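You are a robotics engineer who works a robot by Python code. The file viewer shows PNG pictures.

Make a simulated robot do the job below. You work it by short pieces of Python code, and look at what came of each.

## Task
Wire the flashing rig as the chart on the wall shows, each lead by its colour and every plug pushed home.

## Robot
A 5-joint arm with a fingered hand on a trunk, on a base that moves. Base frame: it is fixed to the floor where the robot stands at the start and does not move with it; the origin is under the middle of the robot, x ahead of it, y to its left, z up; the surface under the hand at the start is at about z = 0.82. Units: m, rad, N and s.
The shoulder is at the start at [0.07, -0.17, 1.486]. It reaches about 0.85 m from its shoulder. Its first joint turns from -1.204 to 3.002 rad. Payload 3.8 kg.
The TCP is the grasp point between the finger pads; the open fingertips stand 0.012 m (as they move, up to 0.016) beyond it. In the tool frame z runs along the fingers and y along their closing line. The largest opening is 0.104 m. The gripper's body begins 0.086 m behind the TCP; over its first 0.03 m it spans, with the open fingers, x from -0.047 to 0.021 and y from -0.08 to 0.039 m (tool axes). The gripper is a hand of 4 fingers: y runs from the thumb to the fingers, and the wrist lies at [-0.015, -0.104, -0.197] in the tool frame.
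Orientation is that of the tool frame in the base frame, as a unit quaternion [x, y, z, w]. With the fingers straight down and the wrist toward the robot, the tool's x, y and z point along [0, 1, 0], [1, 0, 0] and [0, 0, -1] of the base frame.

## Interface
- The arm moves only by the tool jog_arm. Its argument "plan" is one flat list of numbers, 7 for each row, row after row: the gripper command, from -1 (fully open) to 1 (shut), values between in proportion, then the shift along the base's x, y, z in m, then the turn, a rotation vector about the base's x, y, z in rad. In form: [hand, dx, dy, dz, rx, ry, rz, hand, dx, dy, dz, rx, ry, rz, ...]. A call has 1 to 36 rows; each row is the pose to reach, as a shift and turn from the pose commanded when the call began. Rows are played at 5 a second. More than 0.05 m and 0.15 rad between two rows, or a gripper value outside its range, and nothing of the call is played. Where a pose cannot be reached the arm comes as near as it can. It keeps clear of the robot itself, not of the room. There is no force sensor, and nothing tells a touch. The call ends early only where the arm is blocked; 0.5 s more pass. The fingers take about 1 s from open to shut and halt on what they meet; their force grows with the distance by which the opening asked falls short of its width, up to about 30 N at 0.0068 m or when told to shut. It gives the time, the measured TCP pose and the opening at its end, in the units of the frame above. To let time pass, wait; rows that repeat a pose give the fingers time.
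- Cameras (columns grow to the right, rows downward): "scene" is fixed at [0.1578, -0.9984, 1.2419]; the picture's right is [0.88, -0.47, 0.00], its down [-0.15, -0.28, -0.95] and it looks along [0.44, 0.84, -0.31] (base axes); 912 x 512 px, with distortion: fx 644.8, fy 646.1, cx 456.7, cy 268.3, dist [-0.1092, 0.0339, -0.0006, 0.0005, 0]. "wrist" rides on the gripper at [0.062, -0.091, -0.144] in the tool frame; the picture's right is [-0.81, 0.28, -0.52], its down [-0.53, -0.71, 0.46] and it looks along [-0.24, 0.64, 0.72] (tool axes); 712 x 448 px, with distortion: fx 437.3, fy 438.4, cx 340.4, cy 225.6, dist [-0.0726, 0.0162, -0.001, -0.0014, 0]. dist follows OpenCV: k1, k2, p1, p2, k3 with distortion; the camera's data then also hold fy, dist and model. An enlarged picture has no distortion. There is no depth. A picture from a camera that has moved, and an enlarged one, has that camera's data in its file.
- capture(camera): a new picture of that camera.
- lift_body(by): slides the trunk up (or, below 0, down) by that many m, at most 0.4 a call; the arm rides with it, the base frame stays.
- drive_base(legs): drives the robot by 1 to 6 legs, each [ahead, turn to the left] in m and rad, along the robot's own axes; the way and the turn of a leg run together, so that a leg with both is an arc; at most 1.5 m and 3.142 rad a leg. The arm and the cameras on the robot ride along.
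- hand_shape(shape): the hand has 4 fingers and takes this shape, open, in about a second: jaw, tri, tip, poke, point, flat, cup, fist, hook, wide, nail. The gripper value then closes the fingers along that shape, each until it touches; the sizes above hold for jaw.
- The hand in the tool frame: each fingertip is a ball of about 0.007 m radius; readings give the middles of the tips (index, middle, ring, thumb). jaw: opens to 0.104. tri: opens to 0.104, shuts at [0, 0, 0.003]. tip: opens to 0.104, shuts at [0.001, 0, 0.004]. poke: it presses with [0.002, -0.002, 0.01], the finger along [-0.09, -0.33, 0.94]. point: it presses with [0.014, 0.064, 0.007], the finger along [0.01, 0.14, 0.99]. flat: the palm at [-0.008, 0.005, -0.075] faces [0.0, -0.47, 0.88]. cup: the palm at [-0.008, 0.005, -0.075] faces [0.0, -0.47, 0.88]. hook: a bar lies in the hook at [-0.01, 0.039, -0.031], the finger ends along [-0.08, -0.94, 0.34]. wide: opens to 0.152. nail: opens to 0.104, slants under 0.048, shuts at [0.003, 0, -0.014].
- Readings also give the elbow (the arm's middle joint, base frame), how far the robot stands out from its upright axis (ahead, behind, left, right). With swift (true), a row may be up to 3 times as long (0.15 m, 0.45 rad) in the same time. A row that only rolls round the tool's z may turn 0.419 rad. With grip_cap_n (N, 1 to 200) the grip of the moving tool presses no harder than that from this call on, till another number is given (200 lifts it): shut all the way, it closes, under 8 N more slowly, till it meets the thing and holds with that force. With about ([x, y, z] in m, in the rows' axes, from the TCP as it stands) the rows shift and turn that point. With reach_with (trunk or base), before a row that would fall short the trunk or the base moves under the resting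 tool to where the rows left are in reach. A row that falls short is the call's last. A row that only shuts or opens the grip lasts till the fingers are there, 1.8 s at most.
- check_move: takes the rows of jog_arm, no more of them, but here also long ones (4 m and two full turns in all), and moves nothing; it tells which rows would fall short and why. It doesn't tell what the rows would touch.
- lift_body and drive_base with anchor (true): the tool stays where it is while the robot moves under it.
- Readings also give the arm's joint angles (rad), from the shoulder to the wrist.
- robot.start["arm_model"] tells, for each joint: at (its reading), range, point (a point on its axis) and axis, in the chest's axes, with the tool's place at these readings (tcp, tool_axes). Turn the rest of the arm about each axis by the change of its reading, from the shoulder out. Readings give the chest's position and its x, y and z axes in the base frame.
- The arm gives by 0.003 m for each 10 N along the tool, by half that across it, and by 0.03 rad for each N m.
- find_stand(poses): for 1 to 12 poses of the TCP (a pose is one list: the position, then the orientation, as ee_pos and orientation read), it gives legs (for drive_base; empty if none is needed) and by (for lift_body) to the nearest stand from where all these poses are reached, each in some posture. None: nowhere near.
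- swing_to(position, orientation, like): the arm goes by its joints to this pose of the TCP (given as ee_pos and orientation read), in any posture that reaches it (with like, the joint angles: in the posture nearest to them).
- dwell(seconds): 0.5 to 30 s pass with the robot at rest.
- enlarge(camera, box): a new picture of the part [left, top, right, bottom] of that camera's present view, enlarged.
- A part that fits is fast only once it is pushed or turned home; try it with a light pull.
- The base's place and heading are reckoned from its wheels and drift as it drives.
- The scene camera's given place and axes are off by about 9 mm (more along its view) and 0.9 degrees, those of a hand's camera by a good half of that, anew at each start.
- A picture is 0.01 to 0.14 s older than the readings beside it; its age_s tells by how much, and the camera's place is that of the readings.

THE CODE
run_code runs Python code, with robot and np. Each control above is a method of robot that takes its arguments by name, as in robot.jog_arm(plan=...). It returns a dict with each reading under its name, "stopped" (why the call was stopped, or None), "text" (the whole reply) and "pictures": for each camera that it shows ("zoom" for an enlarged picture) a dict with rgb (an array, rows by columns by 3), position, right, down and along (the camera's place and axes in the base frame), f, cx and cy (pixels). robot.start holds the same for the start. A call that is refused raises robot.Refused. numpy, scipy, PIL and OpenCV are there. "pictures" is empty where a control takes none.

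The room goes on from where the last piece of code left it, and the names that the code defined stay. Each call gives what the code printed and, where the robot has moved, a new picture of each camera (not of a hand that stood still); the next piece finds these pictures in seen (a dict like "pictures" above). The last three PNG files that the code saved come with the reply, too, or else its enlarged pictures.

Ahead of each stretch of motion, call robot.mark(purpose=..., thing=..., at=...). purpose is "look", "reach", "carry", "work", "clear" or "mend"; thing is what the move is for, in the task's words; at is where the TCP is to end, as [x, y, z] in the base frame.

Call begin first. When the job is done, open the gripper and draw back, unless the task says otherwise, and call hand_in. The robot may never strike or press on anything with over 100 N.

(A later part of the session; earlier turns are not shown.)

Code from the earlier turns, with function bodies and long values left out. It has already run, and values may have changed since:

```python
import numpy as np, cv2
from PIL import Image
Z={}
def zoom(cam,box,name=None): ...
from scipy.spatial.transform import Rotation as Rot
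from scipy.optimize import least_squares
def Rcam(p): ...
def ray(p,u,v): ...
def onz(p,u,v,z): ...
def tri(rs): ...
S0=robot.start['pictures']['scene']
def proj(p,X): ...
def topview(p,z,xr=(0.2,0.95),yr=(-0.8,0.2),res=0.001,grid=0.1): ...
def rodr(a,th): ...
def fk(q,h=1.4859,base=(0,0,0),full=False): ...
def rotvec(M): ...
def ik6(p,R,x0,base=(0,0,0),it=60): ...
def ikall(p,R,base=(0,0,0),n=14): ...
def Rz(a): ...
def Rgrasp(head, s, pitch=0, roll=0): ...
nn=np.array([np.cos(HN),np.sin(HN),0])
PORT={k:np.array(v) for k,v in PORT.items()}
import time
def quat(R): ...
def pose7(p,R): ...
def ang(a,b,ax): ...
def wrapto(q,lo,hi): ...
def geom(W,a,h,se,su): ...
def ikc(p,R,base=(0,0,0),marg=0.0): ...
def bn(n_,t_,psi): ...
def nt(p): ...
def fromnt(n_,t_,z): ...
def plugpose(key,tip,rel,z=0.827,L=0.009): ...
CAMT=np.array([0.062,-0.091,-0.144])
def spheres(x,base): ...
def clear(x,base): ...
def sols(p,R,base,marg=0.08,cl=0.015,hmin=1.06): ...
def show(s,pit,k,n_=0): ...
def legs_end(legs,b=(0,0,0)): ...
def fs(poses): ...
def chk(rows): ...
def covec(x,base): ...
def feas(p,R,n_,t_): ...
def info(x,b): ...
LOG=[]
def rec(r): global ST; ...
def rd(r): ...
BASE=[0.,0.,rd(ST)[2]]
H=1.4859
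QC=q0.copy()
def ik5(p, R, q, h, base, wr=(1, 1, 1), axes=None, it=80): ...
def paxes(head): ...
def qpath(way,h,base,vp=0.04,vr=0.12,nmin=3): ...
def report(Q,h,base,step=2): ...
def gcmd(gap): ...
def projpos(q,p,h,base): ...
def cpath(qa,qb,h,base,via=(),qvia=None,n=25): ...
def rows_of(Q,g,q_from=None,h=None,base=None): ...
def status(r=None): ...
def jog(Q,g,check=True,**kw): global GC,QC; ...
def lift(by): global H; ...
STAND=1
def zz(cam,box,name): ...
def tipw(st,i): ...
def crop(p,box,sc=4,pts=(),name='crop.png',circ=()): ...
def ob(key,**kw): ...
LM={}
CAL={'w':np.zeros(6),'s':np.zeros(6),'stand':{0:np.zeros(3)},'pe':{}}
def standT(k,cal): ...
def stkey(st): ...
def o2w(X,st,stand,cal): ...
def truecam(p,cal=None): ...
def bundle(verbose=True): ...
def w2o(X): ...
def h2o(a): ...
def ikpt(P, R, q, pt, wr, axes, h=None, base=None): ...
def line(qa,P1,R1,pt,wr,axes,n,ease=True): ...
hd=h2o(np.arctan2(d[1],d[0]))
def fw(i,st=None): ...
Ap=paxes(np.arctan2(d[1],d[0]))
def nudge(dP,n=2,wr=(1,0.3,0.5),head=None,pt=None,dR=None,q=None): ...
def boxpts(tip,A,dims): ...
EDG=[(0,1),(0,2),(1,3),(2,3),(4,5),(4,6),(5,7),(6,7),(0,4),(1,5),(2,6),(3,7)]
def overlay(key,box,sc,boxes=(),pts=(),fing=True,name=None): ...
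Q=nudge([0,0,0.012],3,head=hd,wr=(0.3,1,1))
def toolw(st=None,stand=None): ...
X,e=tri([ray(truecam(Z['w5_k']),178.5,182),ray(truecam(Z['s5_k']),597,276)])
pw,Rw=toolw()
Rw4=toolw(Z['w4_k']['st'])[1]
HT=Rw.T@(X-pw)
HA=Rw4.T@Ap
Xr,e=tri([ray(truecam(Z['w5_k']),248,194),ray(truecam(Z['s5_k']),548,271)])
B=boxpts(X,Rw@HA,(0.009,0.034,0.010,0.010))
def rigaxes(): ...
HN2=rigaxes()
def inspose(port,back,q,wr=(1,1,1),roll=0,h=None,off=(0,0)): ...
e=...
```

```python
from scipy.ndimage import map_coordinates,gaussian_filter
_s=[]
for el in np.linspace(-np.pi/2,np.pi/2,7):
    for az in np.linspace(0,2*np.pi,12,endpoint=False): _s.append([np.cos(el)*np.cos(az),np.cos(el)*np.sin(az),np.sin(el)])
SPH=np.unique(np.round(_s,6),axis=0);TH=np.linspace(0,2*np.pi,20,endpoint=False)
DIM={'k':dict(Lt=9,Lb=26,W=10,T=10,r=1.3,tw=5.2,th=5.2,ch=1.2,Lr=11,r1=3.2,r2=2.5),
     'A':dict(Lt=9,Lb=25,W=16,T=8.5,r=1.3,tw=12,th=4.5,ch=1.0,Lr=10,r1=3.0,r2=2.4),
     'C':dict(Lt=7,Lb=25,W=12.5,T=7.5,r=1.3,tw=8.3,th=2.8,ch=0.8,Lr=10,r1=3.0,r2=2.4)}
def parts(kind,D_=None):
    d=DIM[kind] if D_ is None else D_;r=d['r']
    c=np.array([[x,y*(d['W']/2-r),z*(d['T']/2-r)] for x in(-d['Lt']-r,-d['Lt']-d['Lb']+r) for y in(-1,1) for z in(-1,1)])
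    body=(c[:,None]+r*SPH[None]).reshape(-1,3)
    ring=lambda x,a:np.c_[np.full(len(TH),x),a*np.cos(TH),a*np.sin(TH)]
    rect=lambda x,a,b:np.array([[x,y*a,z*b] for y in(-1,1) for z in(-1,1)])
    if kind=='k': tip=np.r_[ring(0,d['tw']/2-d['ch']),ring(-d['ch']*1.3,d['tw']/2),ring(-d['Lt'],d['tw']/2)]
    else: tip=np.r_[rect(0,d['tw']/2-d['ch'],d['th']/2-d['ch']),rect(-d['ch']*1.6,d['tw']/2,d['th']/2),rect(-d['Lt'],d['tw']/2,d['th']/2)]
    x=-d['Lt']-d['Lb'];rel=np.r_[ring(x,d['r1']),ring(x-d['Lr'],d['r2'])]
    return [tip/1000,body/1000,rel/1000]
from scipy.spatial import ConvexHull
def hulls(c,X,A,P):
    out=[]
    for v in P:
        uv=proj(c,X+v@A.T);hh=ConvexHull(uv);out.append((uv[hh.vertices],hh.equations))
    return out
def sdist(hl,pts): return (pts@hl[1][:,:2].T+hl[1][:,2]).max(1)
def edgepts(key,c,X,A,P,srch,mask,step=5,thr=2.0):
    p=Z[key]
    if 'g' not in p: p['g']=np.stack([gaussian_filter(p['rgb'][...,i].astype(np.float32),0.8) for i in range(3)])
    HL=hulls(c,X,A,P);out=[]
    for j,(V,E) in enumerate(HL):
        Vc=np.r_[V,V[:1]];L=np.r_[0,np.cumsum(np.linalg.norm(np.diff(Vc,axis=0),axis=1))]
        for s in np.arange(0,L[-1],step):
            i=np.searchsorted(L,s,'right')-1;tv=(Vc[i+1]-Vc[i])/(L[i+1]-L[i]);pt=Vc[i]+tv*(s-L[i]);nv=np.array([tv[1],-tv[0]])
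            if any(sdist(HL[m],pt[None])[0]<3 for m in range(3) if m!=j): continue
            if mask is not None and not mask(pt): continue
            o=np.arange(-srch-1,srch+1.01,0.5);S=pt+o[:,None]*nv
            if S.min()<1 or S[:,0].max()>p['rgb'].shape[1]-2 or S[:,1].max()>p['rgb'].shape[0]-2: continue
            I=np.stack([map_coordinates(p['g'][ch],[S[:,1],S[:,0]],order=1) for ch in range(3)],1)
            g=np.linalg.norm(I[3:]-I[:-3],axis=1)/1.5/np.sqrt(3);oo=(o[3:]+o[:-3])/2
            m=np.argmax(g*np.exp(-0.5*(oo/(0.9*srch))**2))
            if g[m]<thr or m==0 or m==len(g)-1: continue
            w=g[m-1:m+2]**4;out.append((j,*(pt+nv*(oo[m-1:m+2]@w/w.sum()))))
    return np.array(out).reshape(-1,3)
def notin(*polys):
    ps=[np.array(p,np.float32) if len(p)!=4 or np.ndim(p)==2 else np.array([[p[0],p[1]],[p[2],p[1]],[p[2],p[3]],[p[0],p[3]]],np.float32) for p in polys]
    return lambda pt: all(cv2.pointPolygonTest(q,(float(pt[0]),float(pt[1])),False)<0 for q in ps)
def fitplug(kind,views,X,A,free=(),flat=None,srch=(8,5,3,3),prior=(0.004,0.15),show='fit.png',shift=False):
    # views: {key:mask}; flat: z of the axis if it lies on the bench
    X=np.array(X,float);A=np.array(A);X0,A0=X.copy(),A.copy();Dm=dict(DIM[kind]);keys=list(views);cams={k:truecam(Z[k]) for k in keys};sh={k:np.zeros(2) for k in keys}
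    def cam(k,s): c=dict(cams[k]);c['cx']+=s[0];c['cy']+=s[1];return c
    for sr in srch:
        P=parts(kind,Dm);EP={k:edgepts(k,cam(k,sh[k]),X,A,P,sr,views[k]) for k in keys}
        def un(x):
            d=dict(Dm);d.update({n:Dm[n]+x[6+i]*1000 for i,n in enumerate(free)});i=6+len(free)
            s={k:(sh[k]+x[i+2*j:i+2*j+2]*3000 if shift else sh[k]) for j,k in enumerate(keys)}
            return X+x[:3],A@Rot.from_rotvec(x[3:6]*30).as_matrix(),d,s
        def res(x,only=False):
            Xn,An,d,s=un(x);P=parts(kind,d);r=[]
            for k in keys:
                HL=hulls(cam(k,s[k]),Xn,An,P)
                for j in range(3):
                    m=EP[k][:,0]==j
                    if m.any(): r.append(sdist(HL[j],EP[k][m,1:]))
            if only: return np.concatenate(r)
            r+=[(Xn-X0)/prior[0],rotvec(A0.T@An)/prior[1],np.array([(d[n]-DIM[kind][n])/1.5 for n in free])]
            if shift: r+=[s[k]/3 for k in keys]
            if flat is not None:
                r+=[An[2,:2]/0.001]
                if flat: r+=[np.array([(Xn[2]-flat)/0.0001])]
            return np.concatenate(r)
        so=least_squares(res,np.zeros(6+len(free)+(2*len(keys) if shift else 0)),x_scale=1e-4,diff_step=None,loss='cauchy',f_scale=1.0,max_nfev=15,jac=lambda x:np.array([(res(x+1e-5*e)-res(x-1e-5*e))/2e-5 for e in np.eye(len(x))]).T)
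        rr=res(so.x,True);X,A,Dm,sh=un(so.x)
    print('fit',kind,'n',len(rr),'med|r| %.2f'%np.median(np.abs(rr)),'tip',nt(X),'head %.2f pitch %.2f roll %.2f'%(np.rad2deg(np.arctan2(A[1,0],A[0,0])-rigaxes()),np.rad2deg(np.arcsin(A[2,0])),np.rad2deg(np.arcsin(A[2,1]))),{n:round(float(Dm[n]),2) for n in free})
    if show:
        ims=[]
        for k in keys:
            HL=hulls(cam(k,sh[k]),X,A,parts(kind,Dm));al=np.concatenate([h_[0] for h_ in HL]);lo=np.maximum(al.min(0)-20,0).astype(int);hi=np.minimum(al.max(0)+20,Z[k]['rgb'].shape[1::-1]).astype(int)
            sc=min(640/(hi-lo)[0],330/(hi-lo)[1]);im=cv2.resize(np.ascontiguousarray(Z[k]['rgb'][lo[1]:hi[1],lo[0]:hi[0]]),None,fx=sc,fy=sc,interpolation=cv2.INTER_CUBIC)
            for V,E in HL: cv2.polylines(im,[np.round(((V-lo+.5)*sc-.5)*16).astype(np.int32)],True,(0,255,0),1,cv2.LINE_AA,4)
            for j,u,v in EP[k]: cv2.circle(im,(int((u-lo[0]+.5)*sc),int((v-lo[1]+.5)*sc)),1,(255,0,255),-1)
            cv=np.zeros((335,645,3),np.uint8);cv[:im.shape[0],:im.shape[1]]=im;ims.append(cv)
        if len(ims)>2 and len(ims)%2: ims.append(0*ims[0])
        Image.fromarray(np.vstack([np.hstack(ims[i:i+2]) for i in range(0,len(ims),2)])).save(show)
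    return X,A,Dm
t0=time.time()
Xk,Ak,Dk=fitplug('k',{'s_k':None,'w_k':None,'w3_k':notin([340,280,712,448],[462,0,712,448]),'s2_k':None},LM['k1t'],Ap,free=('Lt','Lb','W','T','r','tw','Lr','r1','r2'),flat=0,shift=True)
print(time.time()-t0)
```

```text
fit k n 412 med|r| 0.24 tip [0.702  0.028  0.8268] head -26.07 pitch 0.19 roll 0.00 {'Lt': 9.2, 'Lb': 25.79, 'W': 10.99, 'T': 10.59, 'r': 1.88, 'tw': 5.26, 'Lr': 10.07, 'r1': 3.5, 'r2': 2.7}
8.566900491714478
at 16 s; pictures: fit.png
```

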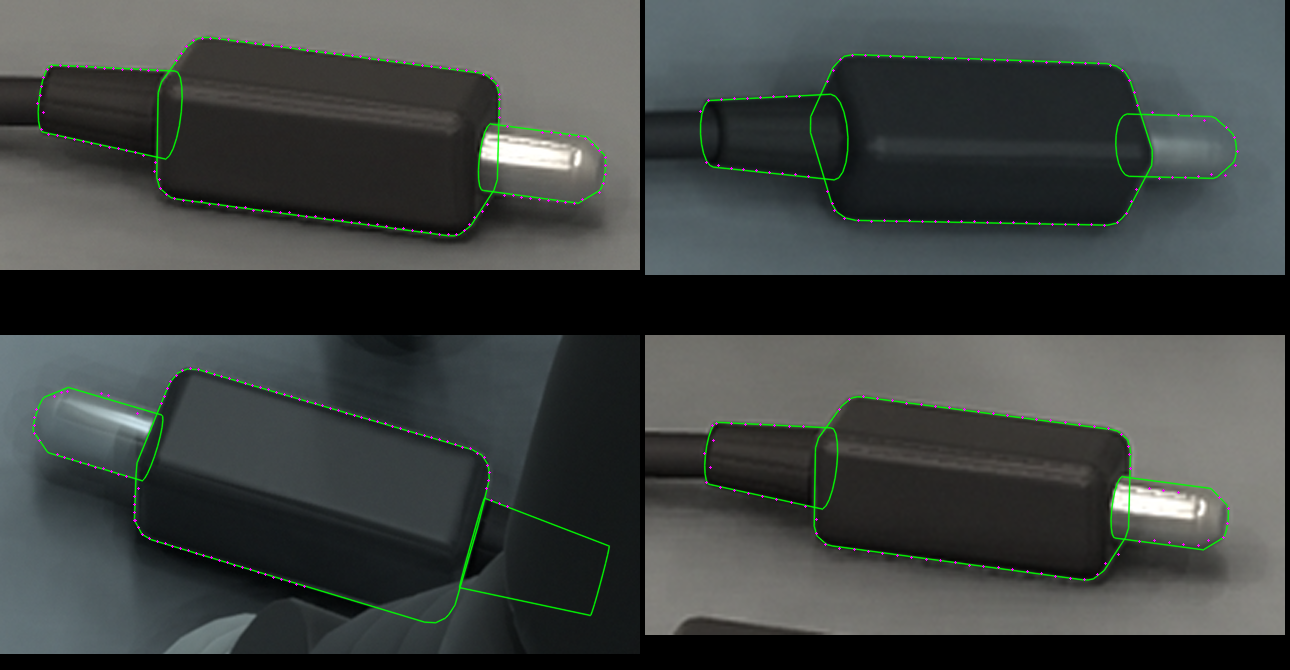

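```python
DIM['k'].update(Dk);DIM['k'].update(W=10.8,T=10.8)
def init_flat(key,tip,rel,z):
    c=truecam(Z[key]);a=onz(c,*tip,z);b=onz(c,*rel,z);return a,paxes(np.arctan2(*(a-b)[[1,0]]))
FR=('Lt','Lb','W','T','r','tw','th','Lr','r1','r2')
FIT={}
for nm,kind,key,tip,rel,views in [('yA','A','w_y',(27,360),(318,316),('w_y','s_yr')),('yC','C','w_y',(42,118),(304,102),('w_y','s_yr')),('bA','A','w1_b',(212,296),(434,383),('w1_b','s_b')),('bC','C','w1_b',(357,88),(548,173),('w1_b','s_b')),('rA','A','w_red',(312,372),(467,148),('w_red','s_yr')),('rC','C','w_red',(194,254),(362,54),('w_red','s_yr'))]:
    FIT[nm]=fitplug(kind,{k:None for k in views},*init_flat(key,tip,rel,0.8248),free=FR,flat=0,shift=True,show=None)
Xh,Ah,_=fitplug('k',{'w5_k':notin([[325,60],[450,60],[440,185],[325,185]],[[275,195],[470,205],[470,100],[712,100],[712,448],[275,448]]),'s5_k':notin([[360,200],[530,200],[530,236],[503,250],[503,310],[425,310],[425,280],[375,262]])},X,Rw@HA)
```

```text
fit A n 205 med|r| 0.23 tip [ 0.3932 -0.0277  0.8239] head 151.03 pitch -0.00 roll -0.00 {'Lt': 8.99, 'Lb': 26.22, 'W': 17.44, 'T': 8.15, 'r': 2.17, 'tw': 12.3, 'th': 3.05, 'Lr': 9.73, 'r1': 3.56, 'r2': 2.71}
fit C n 175 med|r| 0.24 tip [0.4194 0.0132 0.8237] head 149.06 pitch -0.00 roll 0.00 {'Lt': 6.58, 'Lb': 26.05, 'W': 13.44, 'T': 6.96, 'r': 1.99, 'tw': 8.13, 'th': 1.2, 'Lr': 9.69, 'r1': 3.56, 'r2': 2.65}
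fit A n 228 med|r| 0.26 tip [0.3686 0.2599 0.8233] head 161.15 pitch -1.34 roll -0.00 {'Lt': 8.73, 'Lb': 26.59, 'W': 17.65, 'T': 8.06, 'r': 2.54, 'tw': 12.21, 'th': 4.26, 'Lr': 9.55, 'r1': 3.43, 'r2': 2.85}
fit C n 155 med|r| 0.24 tip [0.3856 0.3044 0.825 ] head 161.27 pitch -0.01 roll -0.00 {'Lt': 6.7, 'Lb': 25.9, 'W': 12.38, 'T': 10.02, 'r': 2.04, 'tw': 7.71, 'th': 2.31, 'Lr': 9.51, 'r1': 3.53, 'r2': 2.73}
fit A n 222 med|r| 0.31 tip [ 0.4445 -0.193   0.8238] head 192.31 pitch -0.02 roll -0.00 {'Lt': 8.49, 'Lb': 25.71, 'W': 16.66, 'T': 9.92, 'r': 1.76, 'tw': 11.09, 'th': 4.94, 'Lr': 9.85, 'r1': 3.63, 'r2': 2.75}
fit C n 196 med|r| 0.23 tip [ 0.4424 -0.1636  0.8232] head 189.26 pitch -0.57 roll -0.00 {'Lt': 6.23, 'Lb': 26.09, 'W': 13.0, 'T': 8.15, 'r': 2.15, 'tw': 7.93, 'th': 2.41, 'Lr': 9.6, 'r1': 3.5, 'r2': 2.75}
fit k n 119 med|r| 0.28 tip [0.7026 0.028  0.8376] head -22.52 pitch -0.15 roll -1.40 {}
at 16 s; pictures: fit.png
```

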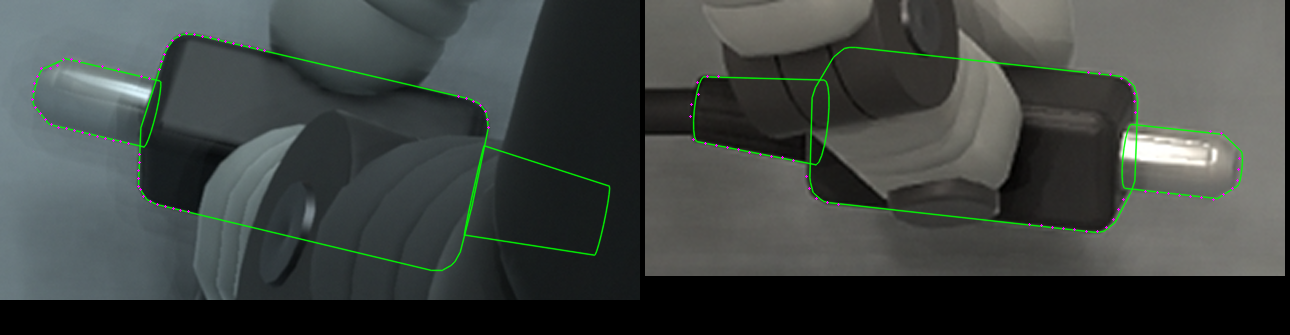

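```python
DIM['A'].update(Lt=8.8,Lb=26,W=17,T=9,r=2,tw=12,th=4.5,Lr=9.8,r1=3.5,r2=2.72);DIM['C'].update(Lt=6.6,Lb=26,W=13,T=8,r=2,tw=8.2,th=2.5,ch=0.6,Lr=9.8,r1=3.5,r2=2.72)
def sethold(X,A):
    global HT,HA
    pw,Rw=toolw();HT=Rw.T@(X-pw);HA=Rw.T@A;print('HT',HT,'axis',HA[:,0])
sethold(Xh,Ah)
qi,e,er=inspose('OUT',0.010,np.array([0.45,0.6,0.9,-1.5,2.67]),(0.01,1,1));print(qi,e,er)
pa,pb=fk(QC,H,BASE)[0],fk(qi,H,BASE)[0]
way=cpath(QC,qi,H,BASE,via=[(0.35,pa+(pb-pa)*0.33+[0,0,0.014]-0.004*nn),(0.8,pa+(pb-pa)*0.82+[0,0,0.005]-0.009*nn)])
Q=qpath(way,H,BASE,vp=0.022,vr=0.08);report(Q,H,BASE)
jog(np.r_[Q,Q[-1:]],1)
def zat(cam,X,half,name):
    p=dict(S0) if cam=='scene' else dict(WN(),cam='wrist',st=ST,stand=STAND)
    uv=proj(truecam(p),X)[0];hw=half*(912/512 if cam=='scene' else 712/448)
    Wd,Hd=(912,512) if cam=='scene' else (712,448)
    u=np.clip(uv[0],hw,Wd-hw);v=np.clip(uv[1],half,Hd-half)
    return zz(cam,[u-hw,v-half,u+hw,v+half],name)
def WN():
    p=robot.capture(camera='wrist')['pictures']['wrist'];p.update(cam='wrist',st=ST,stand=STAND);return p
def held(): pw,Rw=toolw();return pw+Rw@HT,Rw@HA
def look(tag,hw=50,hs=30):
    X,A=held();Z['W'+tag]=WN()
    zat('wrist',X-0.008*A[:,0],hw,'w'+tag);zat('scene',X-0.01*A[:,0],hs,'s'+tag)
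look('6')
```

```text
HT [ 0.0192 -0.001   0.0163] axis [ 0.8836 -0.0704  0.4629]
[ 0.4691  0.5992  0.8565 -1.4953  2.7084] 1.8924991536214326e-07 [17.1986  0.0009  0.0003]
0 [ 0.35  0.65  0.74 -1.74  2.92] [0.679 0.037 0.846] cl 0.059 xhead -26 z [ 0.4  -0.22 -0.89]
2 [ 0.4   0.65  0.78 -1.77  2.87] [0.685 0.067 0.86 ] cl 0.075 xhead -24 z [ 0.4  -0.17 -0.9 ]
4 [ 0.43  0.63  0.82 -1.75  2.82] [0.692 0.105 0.87 ] cl 0.085 xhead -22 z [ 0.4  -0.08 -0.91]
6 [ 0.46  0.61  0.85 -1.68  2.78] [0.699 0.145 0.872] cl 0.081 xhead -18 z [ 0.42  0.04 -0.91]
8 [ 0.47  0.6   0.86 -1.57  2.73] [0.714 0.178 0.872] cl 0.067 xhead -15 z [ 0.45  0.17 -0.88]
10 [ 0.47  0.6   0.86 -1.5   2.71] [0.723 0.192 0.872] cl 0.059 xhead -13 z [ 0.46  0.23 -0.86]
t 18.8 stop None gap 0.0172 ee(nt) [0.7239 0.1922 0.8727] ee-fk mm [1.  0.3 0.7] rot deg [ 0.16 -0.07  0.13] dq [ 0.002  0.001 -0.002  0.003 -0.001] dh -0.0007 tips [0.0021, 0.0097, 0.0024] [0.0008, -0.0084, -0.0001]
at 19 s; pictures: scene, wrist, 167_zoom.png, 168_zoom.png
```

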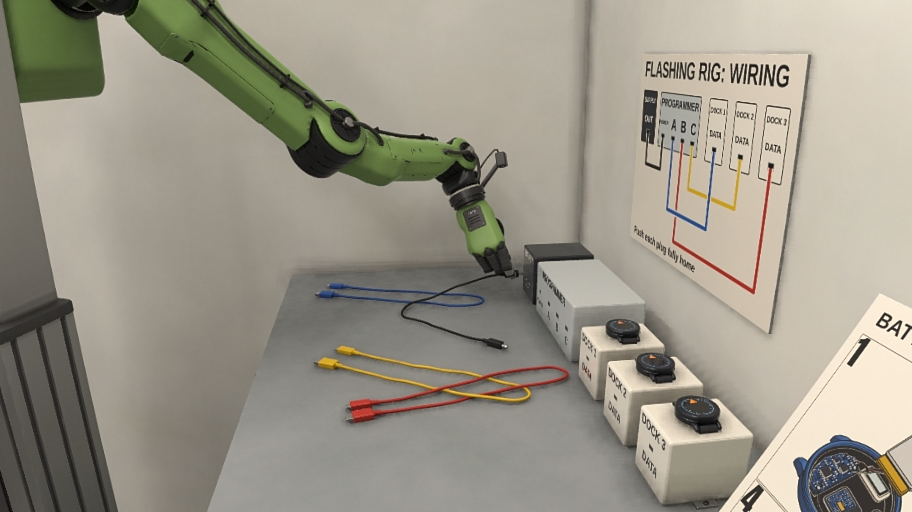

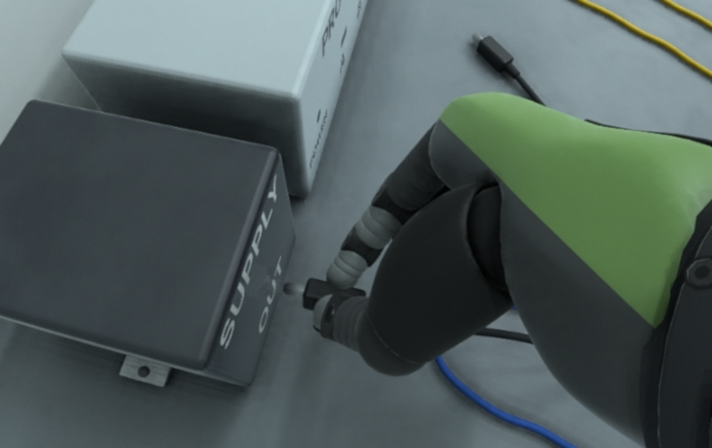

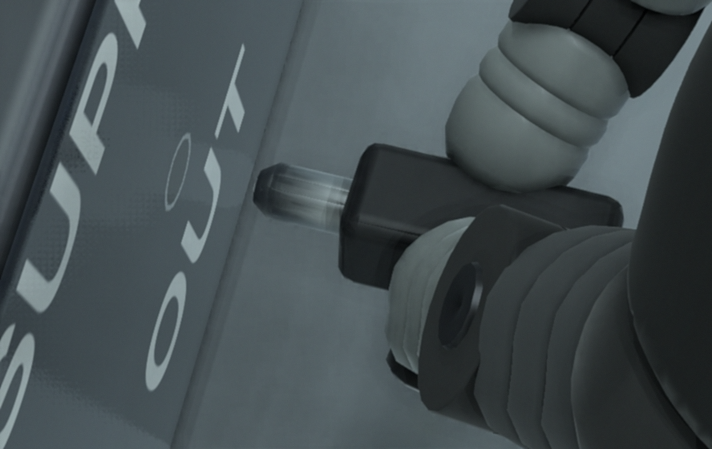

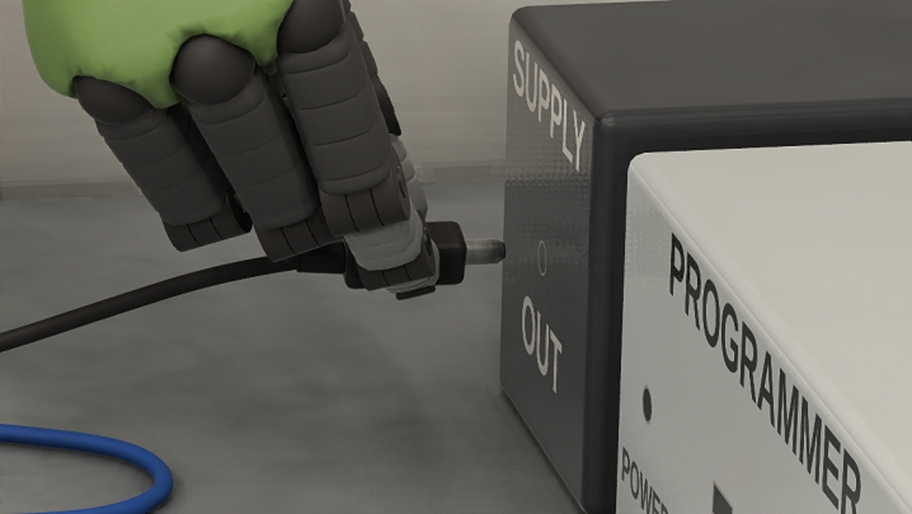

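```python
def fitport(key,kind,X,show=None):
    # shift of the port's outline in this picture -> pixel of its centre
    p=Z[key];c=truecam(p);A=paxes(rigaxes());a,b={'k':(3.5,3.5),'A':(6.9,3.1),'C':(5.0,2.2)}[kind]
    u=np.linspace(0,2*np.pi,40,endpoint=False)
    if kind=='k': V=np.c_[0*u,a*np.cos(u),b*np.sin(u)]/1000
    else: V=np.array([[0,-a,-b],[0,a,-b],[0,a,b],[0,-a,b]])/1000
    return proj(c,X+V@A.T),proj(c,X)[0]
def portcrop(keys,pts,sc=5,half=50,name='port.png'):
    ims=[]
    for k,(u,v) in zip(keys,pts):
        im=crop(Z[k],[u-half,v-half,u+half,v+half],sc,pts=[(u,v)],name=None).astype(float);lo,hi=np.percentile(im,[1,99]);ims.append(np.clip((im-lo)/(hi-lo)*255,0,255).astype(np.uint8))
    Image.fromarray(np.hstack(ims)).save(name)
portcrop(['w6','s6'],[(177.5,171.5),(542,258)])
ob('w6',OUT=(177.5,171.5,1.5));ob('s6',OUT=(542,258),POWER=(647,404.5));ob('W6',POWER=(319.3,117,0.7))
bundle()
def maskheld(key):
    # hide what the fingers cover
    c=truecam(Z[key]);st=Z[key]['st'];pw,Rw=toolw(st,Z[key]['stand']);P=[]
    if Z[key]['cam']=='wrist':
        for seg,rad in (([tipw(st,0),tipw(st,0)+Rw@[0,0.01,-0.02]],0.0085),([tipw(st,3),tipw(st,3)+Rw@[0,-0.01,-0.03]],0.011)): P.append((seg,rad))
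    else:
        for seg,rad in (([tipw(st,0),tipw(st,0)+Rw@[0,0.02,-0.014]],0.0095),([tipw(st,3),tipw(st,3)+Rw@[0,-0.005,-0.02]],0.0)): P.append((seg,rad))
    H_=[]
    for seg,rad in P:
        if rad==0: continue
        pts=np.concatenate([o2w(s,st,Z[key]['stand'],CAL)+rad*SPH for s in seg]);uv=proj(c,pts);H_.append(uv[ConvexHull(uv).vertices])
    return notin(*H_)
def measure(tag,kind,port,uvw,uvs,mw=None,ms=None):
    global REL
    a,b='w'+tag,'s'+tag;ma,mb=maskheld(a),maskheld(b)
    X,A,_=fitplug(kind,{a:(ma if mw is None else lambda p:ma(p) and mw(p)),b:(mb if ms is None else lambda p:mb(p) and ms(p))},*held(),shift=True,prior=(0.002,0.1))
    if uvw is None: P=LM[port];e=None
    else: P,e=tri([ray(truecam(Z[a]),*uvw),ray(truecam(Z[b]),*uvs)])
    Ar=paxes(rigaxes());REL=Ar.T@(P-X);print('port-tip mm (n,t,z)',np.round(REL*1000,2),'via LM',np.round(1000*Ar.T@(LM[port]-X),2),e)
    sethold(X,A);return X,A
X,A=measure('6','k','OUT',(177.5,171.5),(542,258),mw=notin([480,200,712,448]))
```

```text
cost 21.67813634714277 w [ 0.0007  0.0025 -0.0041 -0.0071  0.0031 -0.0057] s [-0.0053  0.0064 -0.0184  0.0039  0.0011 -0.0008] stands {0: array([0., 0., 0.]), 1: array([ 0.0027, -0.0032,  0.0132])}
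fit k n 92 med|r| 0.32 tip [0.7488 0.201  0.8681] head 1.10 pitch -0.07 roll 25.28 {}
port-tip mm (n,t,z) [10.66 -0.91 -1.71] via LM [10.68 -0.88 -1.64] [9.557405227848943e-05, 9.557405227839598e-05]
HT [ 0.0194 -0.0012  0.0153] axis [ 0.88   -0.0818  0.4678]
at 19 s; pictures: port.png, fit.png
```

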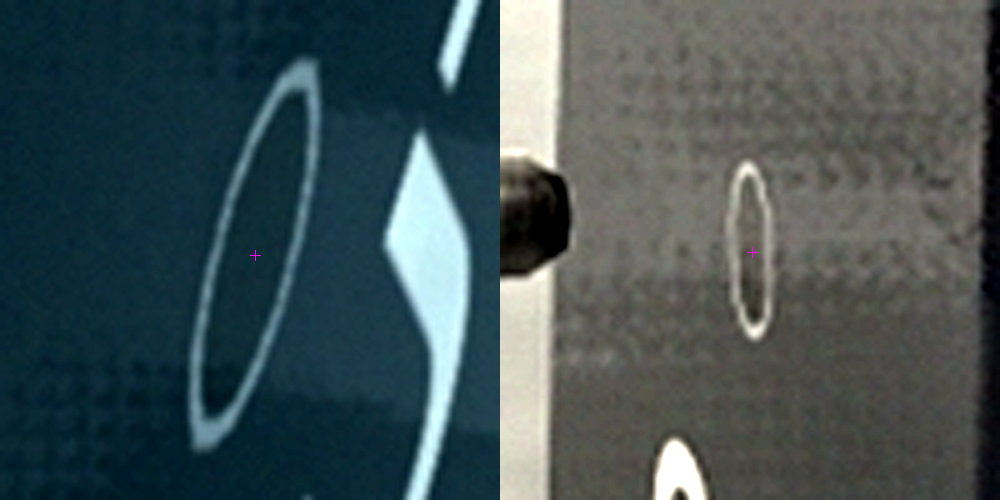

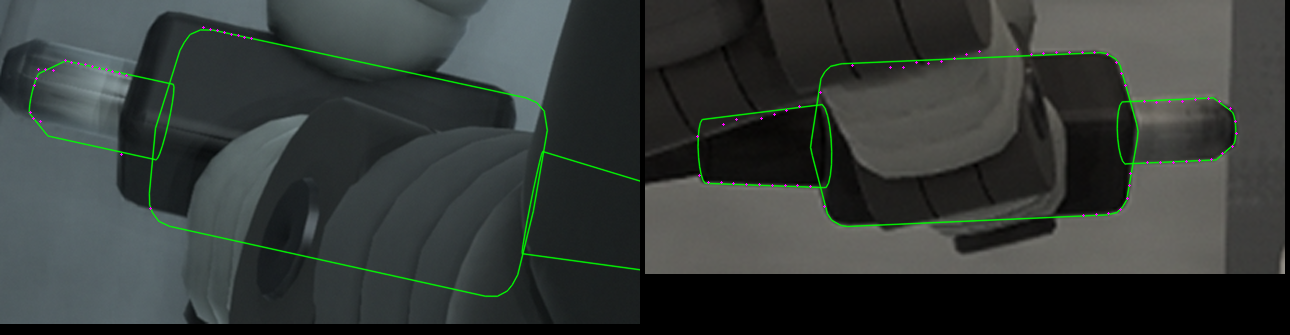

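```python
for k in ('w2_k','w3_k','w4_k','w5_k','w6'):
    p=Z[k];Re=Rot.from_quat(p['st']['orientation']).as_matrix();print(k,1000*Re.T@(p['position']-p['st']['ee_pos']),np.rad2deg(rotvec(Re.T@Rcam(p))),p['f'],p['cx'],p['cy'])
X0,e=tri([ray(truecam(Z['w6']),254,189),ray(truecam(Z['s6']),505,251)]);print(nt(X0),e,nt(X))
print(CAL['pe'])
```

```text
w2_k [  62.6423  -91.0846 -143.6785] [-33.4308  48.1381 142.536 ] 1498.7 374.2 -32.3
w3_k [  62.0771  -91.4826 -142.5764] [-33.4101  48.296  142.2606] 1498.7 374.2 -32.3
w4_k [  61.7209  -92.4695 -144.109 ] [-33.152   48.4098 142.3272] 1498.7 374.2 -32.3
w5_k [  61.7781  -91.3901 -142.4657] [-33.4256  48.2359 142.3917] 1498.7 374.2 -32.3
w6 [  64.2003  -91.1453 -142.8525] [-33.3581  48.3722 142.5317] 1942.0 508.6 -88.2
[0.7514 0.2005 0.8682] [0.00010161558646507814, 0.00010161558646505062] [0.7488 0.201  0.8681]
{0.0: array([-0.0001,  0.0002, -0.0001]), 0.9: array([ 0.0001, -0.0001, -0.    ]), 3.6: array([ 0.0002, -0.0001,  0.    ]), 11.8: array([ 0.0006,  0.0001, -0.0003]), 13.5: array([-0.0004, -0.0003,  0.0005]), 18.8: array([-0.0003,  0.0003, -0.0001])}
at 19 s; pictures: none, as the robot has not moved
```

```python
wp=[p for p in Z.values() if p['cam']=='wrist']
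seen_t={}
for p in wp: seen_t.setdefault(p['st']['t'],p)
RM=Rot.from_matrix([Rot.from_quat(p['st']['orientation']).as_matrix().T@Rcam(p) for p in seen_t.values()]).mean().as_matrix()
print(np.rad2deg(rotvec(RM)))
def fuse(p):
    if p['cam']!='wrist' or p.get('fused'): return p
    st=p['st']
    if 'raw' not in st:
        st['raw']=(st['ee_pos'],st['orientation'])
        Rc=Rot.from_matrix(Rcam(p)@RM.T);Rf=Rot.from_quat([Rc.as_quat(),Rc.as_quat(),st['orientation']]).mean()
        st['ee_pos']=(np.array(st['ee_pos'])+np.array(p['position'])-Rf.as_matrix()@CAMT)/2;st['orientation']=Rf.as_quat()
    R=Rot.from_quat(st['orientation']).as_matrix();Rc=R@RM
    p.update(position=st['ee_pos']+R@CAMT,right=Rc[:,0],down=Rc[:,1],along=Rc[:,2],fused=True);return p
ST=LOG[-1]
for p in Z.values():
    p['st']=[l for l in LOG if l['t']==p['st']['t']][-1]
for p in wp: fuse(p)
def rec(r):
    global ST
    ST={k:v for k,v in r.items() if k!='pictures'};LOG.append(ST);return r
def zz(cam,box,name):
    r=robot.enlarge(camera=cam,box=[float(v) for v in box]);p=r['pictures']['zoom'];p.update(cam=cam,st=ST,stand=STAND);Z[name]=fuse(p);return p
def WN():
    p=robot.capture(camera='wrist')['pictures']['wrist'];p.update(cam='wrist',st=ST,stand=STAND);return fuse(p)
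bundle()
X0,e=tri([ray(truecam(Z['w6']),254,189),ray(truecam(Z['s6']),505,251)]);sethold(X0,toolw()[1]@Rw.T@Ah)
X,A=measure('6','k','OUT',(177.5,171),(542,257.7),mw=notin([480,200,712,448]),ms=notin([290,200,425,258]))
```

```text
[-33.3379  48.2833 142.4341]
cost 20.74029464171498 w [-0.      0.0033 -0.0037 -0.0058  0.003  -0.0061] s [-0.0047  0.0067 -0.0172  0.0042 -0.0005  0.0007] stands {0: array([0., 0., 0.]), 1: array([ 0.0019, -0.0014,  0.012 ])}
  big w2_k f0 [ 4.6822 -0.2716]
  big s3_k f3 [2.7792 6.068 ]
HT [ 0.0198 -0.0011  0.0162] axis [ 0.8836 -0.0704  0.4629]
fit k n 120 med|r| 0.25 tip [0.75   0.2011 0.8678] head -0.21 pitch 0.14 roll 17.31 {}
port-tip mm (n,t,z) [ 8.22  0.02 -1.8 ] via LM [ 8.24  0.07 -1.8 ] [7.16678871689908e-05, 7.166788716881566e-05]
HT [ 0.0198 -0.0008  0.0159] axis [ 0.8855 -0.0642  0.4602]
at 19 s; pictures: fit.png
```

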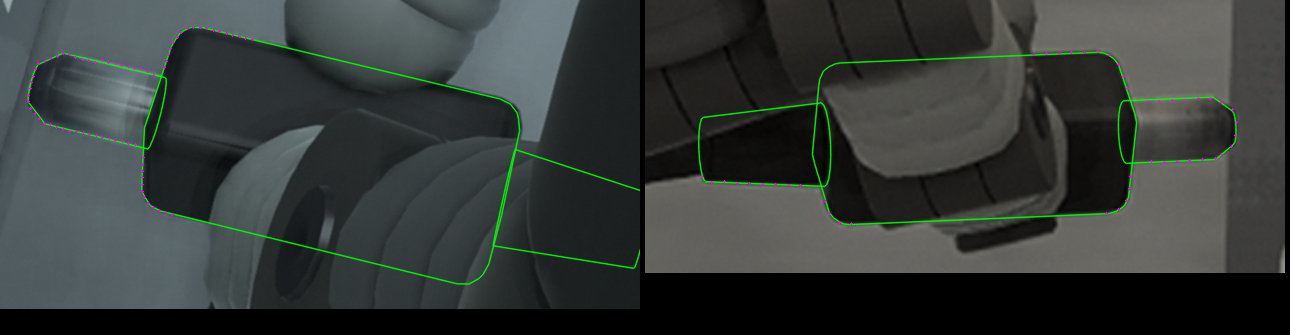

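```python
def adv(dn,dt,dz,n=3,fix=None,wr=(1,1,1),g=None,hold=1,**kw):
    # shift the held plug's tip in rig axes (mm); fix: world plug axes to be squared to the rig
    hn=h2o(rigaxes());Ar=paxes(hn);dR=None
    if fix is not None:
        v=rotvec(paxes(rigaxes())@fix.T);v=paxes(rigaxes()).T@v
        if wr[0]<0.1: v=np.cross(paxes(rigaxes()).T@fix[:,0],[1,0,0])
        dR=Ar@v
    Q=nudge(Ar@np.array([dn,dt,dz])/1000,n,wr,hn,HT,dR)
    return jog(np.r_[Q,np.repeat(Q[-1:],hold,0)],GC if g is None else g,**kw)
robot.mark(purpose='work',thing='black lead, plug into SUPPLY OUT',at=[float(v) for v in w2o(LM['OUT']-0.015*nn)])
adv(6.7,0.0,-1.8,3,fix=A,wr=(0.01,1,1))
look('7')
```

```text
end err mm 0.00 rot [0.37 0.   0.  ] q [ 0.49  0.6   0.8  -1.46  2.69]
t 20.1 stop None gap 0.017 ee(nt) [0.7291 0.1911 0.8694] ee-fk mm [-0.5 -0.7 -0.8] rot deg [ 0.12  0.07 -0.09] dq [ 0.003 -0.001 -0.005  0.003 -0.002] dh -0.0007 tips [0.0006, 0.0102, 0.0009] [0.0008, -0.0084, -0.0001]
at 20 s; pictures: scene, wrist, 174_zoom.png, 175_zoom.png
```

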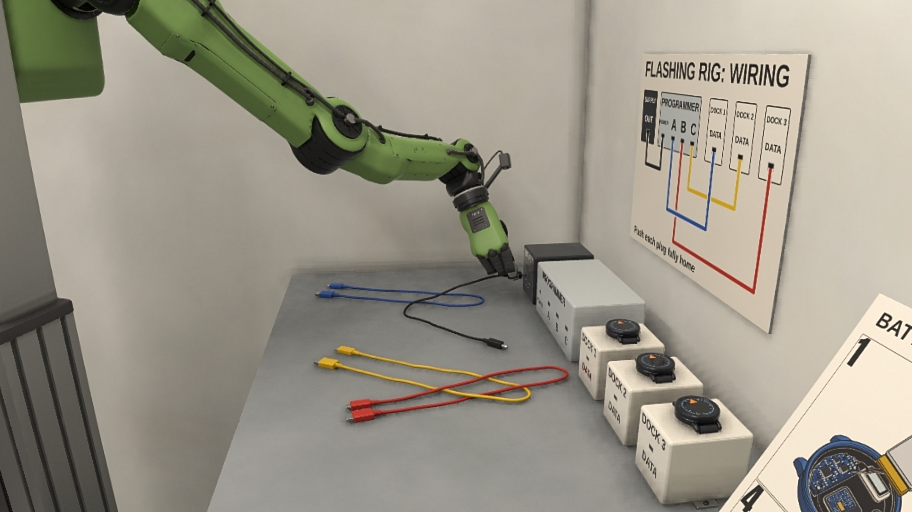

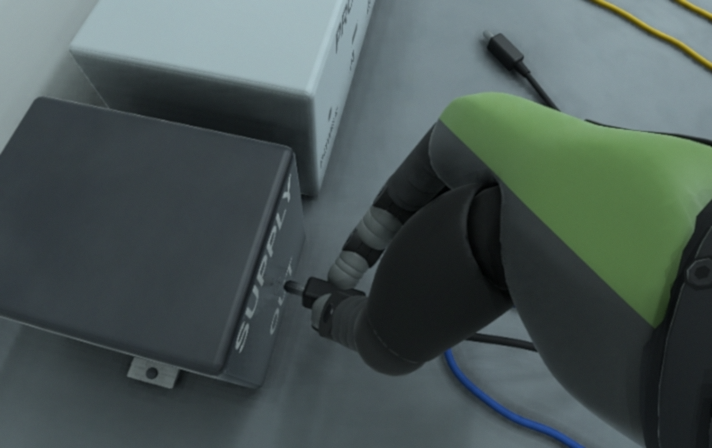

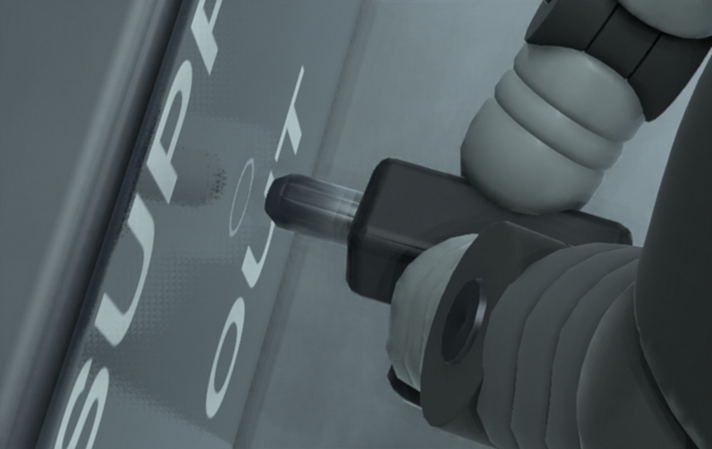

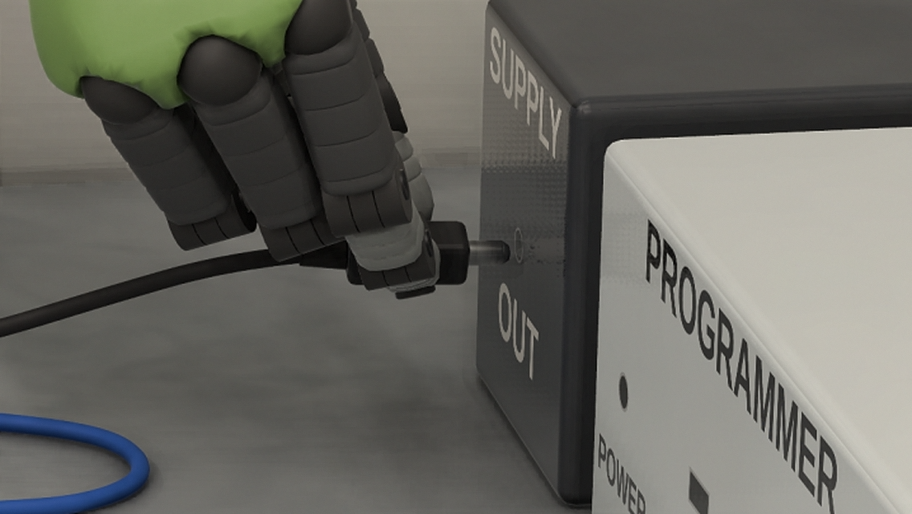

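```python
def portuv(key,port,guess=None):
    uv=proj(truecam(Z[key]),LM[port])[0];return uv
print(portuv('w7','OUT'),portuv('s7','OUT'))
X,A=measure('7','k','OUT',(241.5,198),portuv('s7','OUT'),mw=notin([490,215,712,448]),ms=notin([290,200,425,258]))
portcrop(['w7','s7'],[(241.5,198),portuv('s7','OUT')])
print(nt(ST['ee_pos']),nt(ST['raw'][0]),nt(fk(QC,H,BASE)[0]))
```

```text
[229.8755 198.4651] [518.7652 244.5599]
fit k n 123 med|r| 0.22 tip [0.755  0.1995 0.8646] head -3.20 pitch -1.15 roll 18.09 {}
port-tip mm (n,t,z) [2.63 1.21 1.52] via LM [3.21 1.61 1.46] [0.0004890637641828229, 0.0004890637641828552]
HT [ 0.0203 -0.      0.0154] axis [ 0.8873 -0.0081  0.4612]
[0.73   0.1915 0.8693] [0.7291 0.1911 0.8694] [0.7295 0.1917 0.8702]
at 20 s; pictures: fit.png, port.png
```

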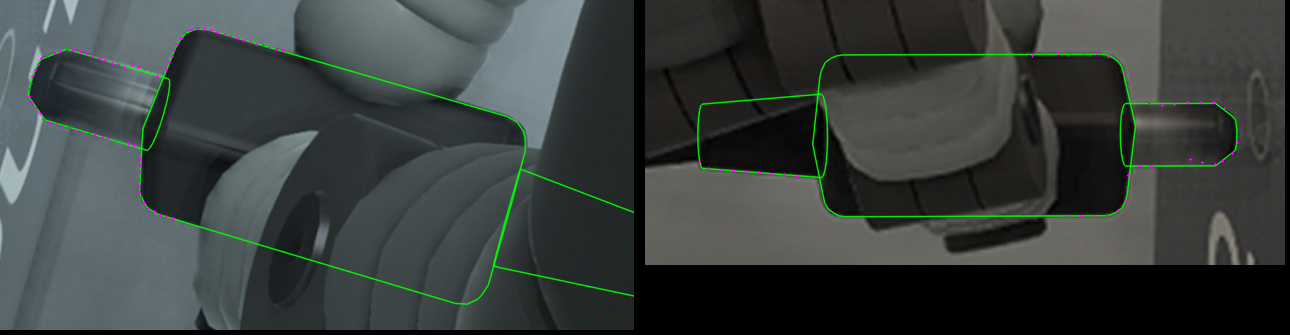

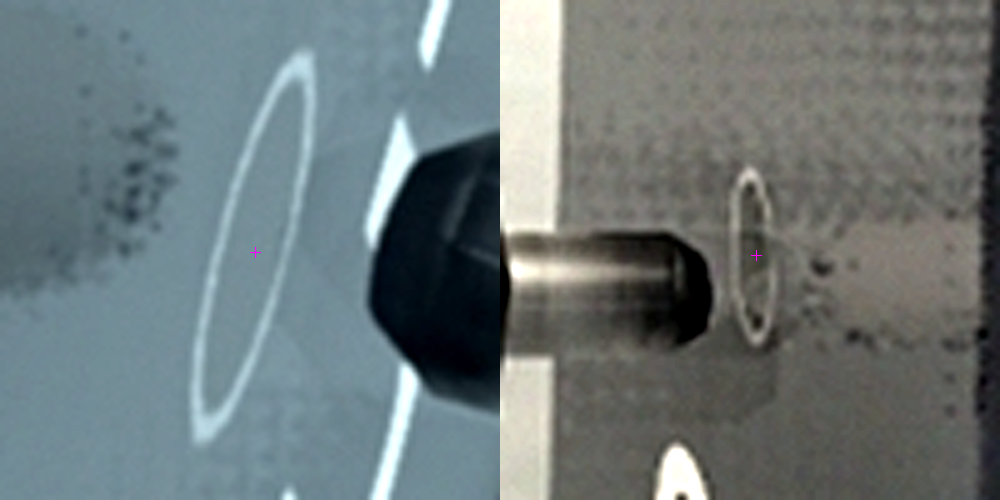

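```python
def warp_to(pa,pb):
    # picture pa resampled into pb's pixel grid (same camera)
    Hh,Ww=pb['rgb'].shape[:2];u,v=np.meshgrid(np.arange(Ww,dtype=np.float32),np.arange(Hh,dtype=np.float32))
    return cv2.remap(np.ascontiguousarray(pa['rgb']),(u-pb['cx'])/pb['f']*pa['f']+pa['cx'],(v-pb['cy'])/pb['f']*pa['f']+pa['cy'],cv2.INTER_CUBIC)
a=warp_to(Z['w6'],Z['w7']).mean(2);b=Z['w7']['rgb'].mean(2)
im=np.clip(np.dstack([a,b,b])*1.8,0,255).astype(np.uint8)
Image.fromarray(cv2.resize(im[:,230:],None,fx=1.6,fy=1.6)).save('cmp.png')
for l in LOG[-5:]: print(l['t'],l['finger_gap'],l['fingertips'])
```

```text
13.5 0.0287 [[0.0007, 0.0217, 0.0037], [-0.0084, -0.004, -0.0465], [-0.0252, -0.0071, -0.0557], [0.0011, -0.0222, 0.003]]
15.0 0.0175 [[0.0013, 0.0096, 0.0012], [-0.0081, -0.003, -0.0583], [-0.0248, -0.0058, -0.0652], [0.0008, -0.0084, -0.0001]]
15.9 0.0172 [[0.0021, 0.0097, 0.0024], [-0.0081, -0.003, -0.0583], [-0.0246, -0.0044, -0.0663], [0.0008, -0.0084, -0.0001]]
18.8 0.0172 [[0.0021, 0.0097, 0.0024], [-0.0081, -0.003, -0.0583], [-0.0246, -0.0044, -0.0663], [0.0008, -0.0084, -0.0001]]
20.1 0.017 [[0.0006, 0.0102, 0.0009], [-0.0081, -0.003, -0.0583], [-0.0246, -0.0044, -0.0663], [0.0008, -0.0084, -0.0001]]
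at 20 s; pictures: cmp.png
```

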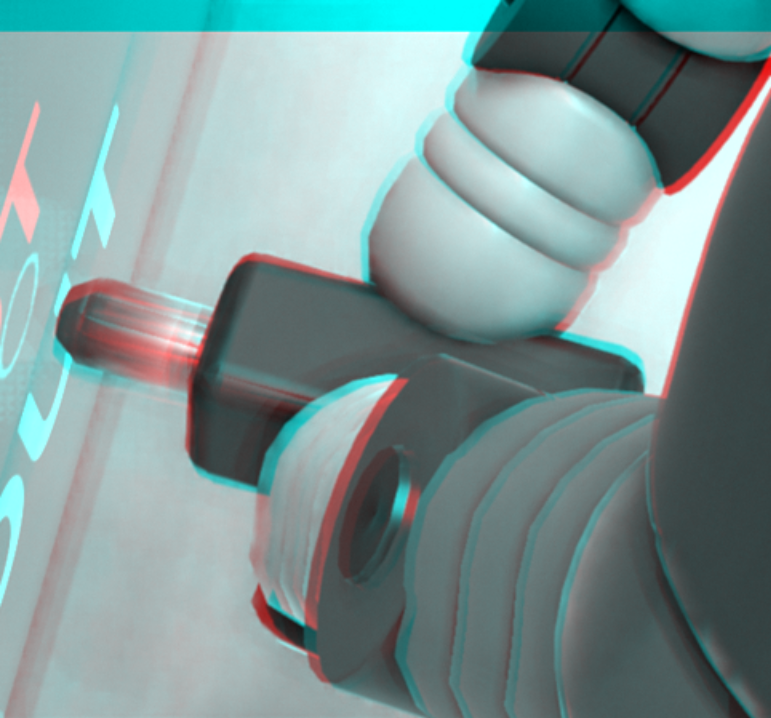

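```python
adv(1.6,1.2,1.3,2,fix=A,wr=(0.01,1,1))
look('8')
print(portuv('w8','OUT'),portuv('s8','OUT'))
```

```text
end err mm 0.00 rot [-0.15 -0.   -0.  ] q [ 0.45  0.61  0.86 -1.44  2.67]
t 21.0 stop None gap 0.017 ee(nt) [0.7319 0.1918 0.8698] ee-fk mm [ 0.9  0.2 -1.2] rot deg [ 0.15 -0.13  0.09] dq [ 0.001 -0.001 -0.004  0.006  0.001] dh -0.0008 tips [0.0006, 0.0102, 0.0009] [0.0023, -0.0087, 0.0003]
[267.2158 193.369 ] [506.0575 252.9177]
at 21 s; pictures: scene, wrist, 181_zoom.png, 182_zoom.png
```

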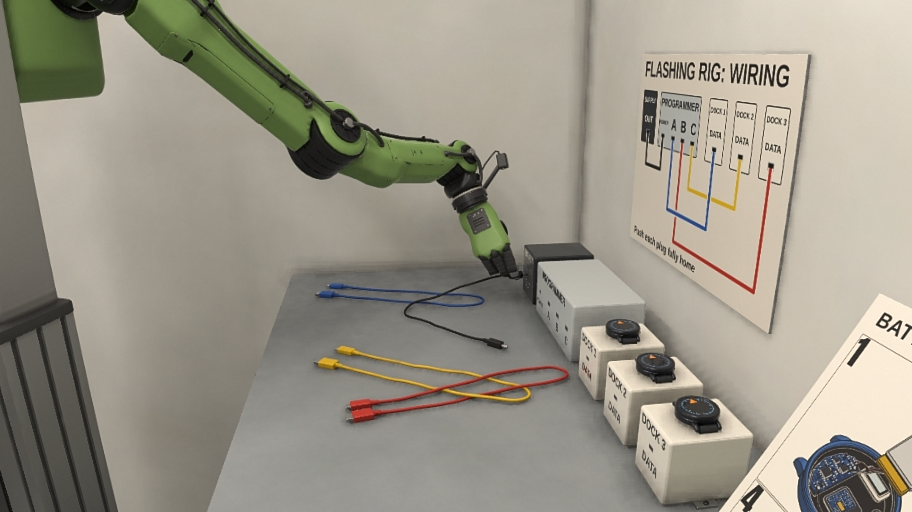

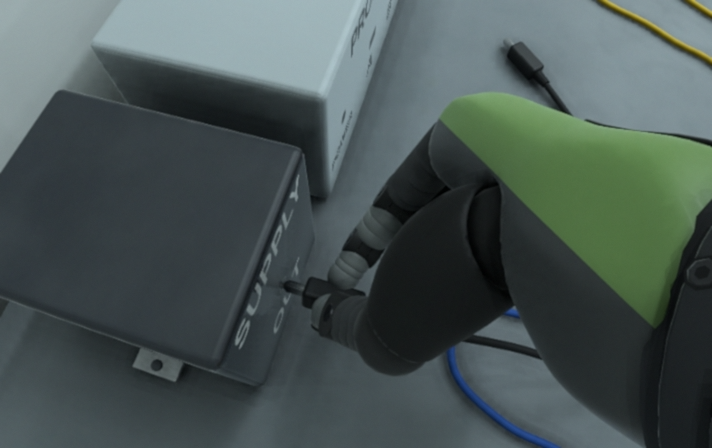

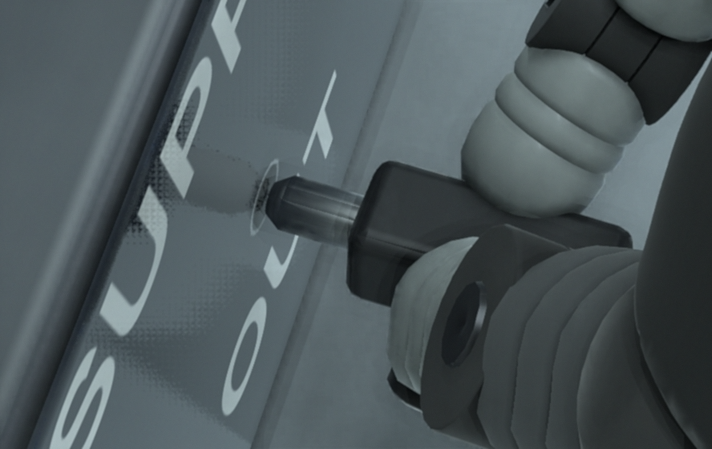

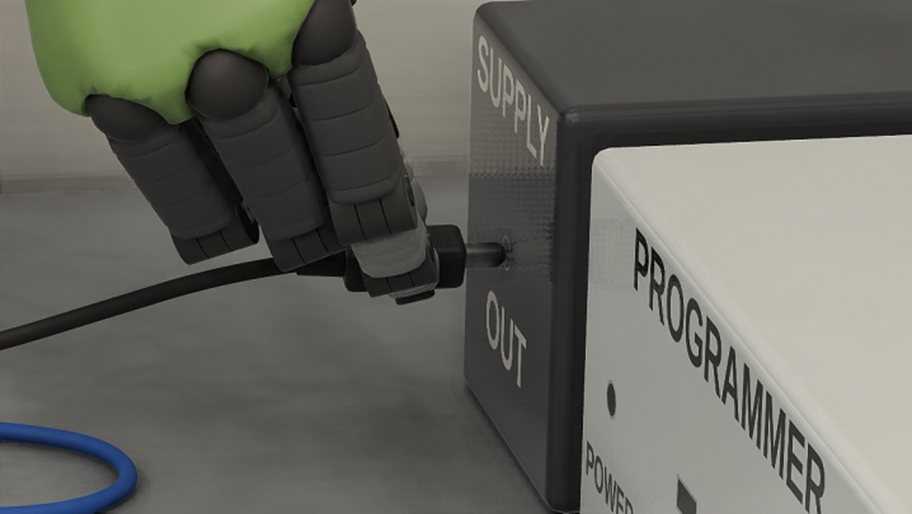

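```python
X,A=measure('8','k','OUT',(264.5,197.5),portuv('s8','OUT')+[-0.6,0],mw=notin([490,215,712,448]),ms=notin([290,200,425,258]))
portcrop(['w8','s8'],[(264.5,197.5),portuv('s8','OUT')+[-0.6,0]],sc=4)
```

```text
fit k n 122 med|r| 0.23 tip [0.7579 0.2014 0.8657] head -0.03 pitch 0.08 roll 18.84 {}
port-tip mm (n,t,z) [0.39 0.22 0.16] via LM [ 0.33 -0.23  0.29] [8.098273631583714e-05, 8.098273631570482e-05]
HT [ 0.0202 -0.      0.0153] axis [ 0.8875 -0.0046  0.4608]
at 21 s; pictures: fit.png, port.png
```

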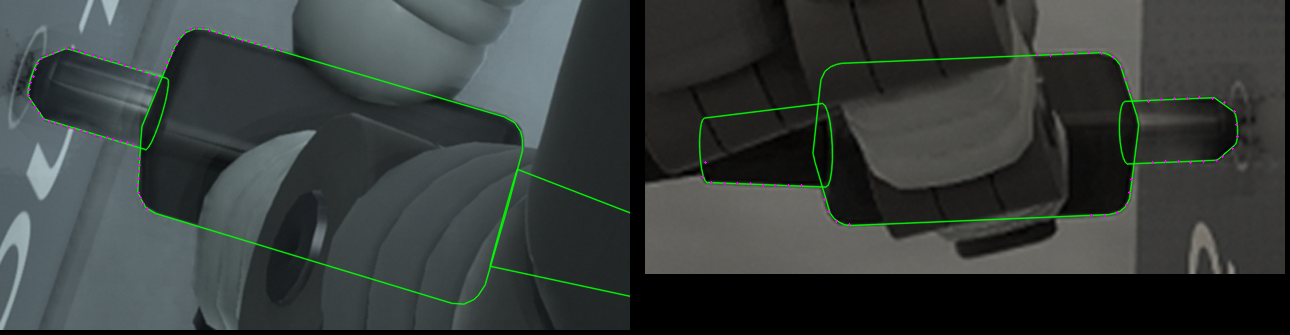

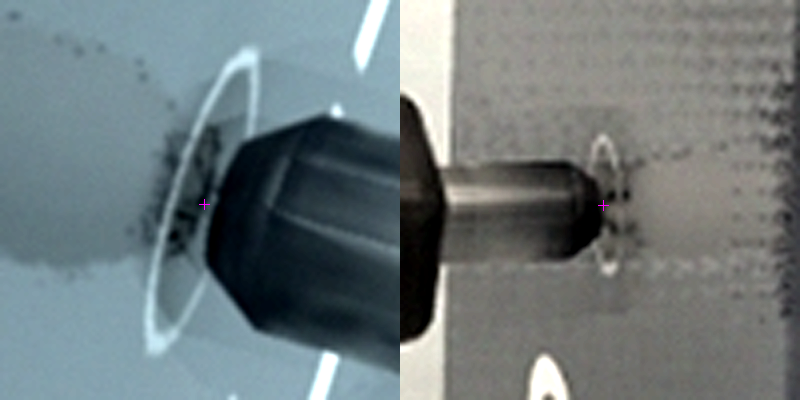

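```python
adv(11,0.1,0.2,5,wr=(0.01,1,1))
look('9')
```

```text
end err mm 0.00 rot [0.64 0.   0.  ] q [ 0.49  0.62  0.79 -1.4   2.65]
t 22.3 stop None gap 0.0166 ee(nt) [0.7388 0.1914 0.8706] ee-fk mm [-3.3 -0.1 -0.6] rot deg [-0.11  0.21 -0.12] dq [-0.004 -0.004  0.009 -0.011  0.003] dh 0.0008 tips [0.0006, 0.0102, 0.0009] [0.0, -0.0092, -0.0007]
at 22 s; pictures: scene, wrist, 188_zoom.png, 189_zoom.png
```

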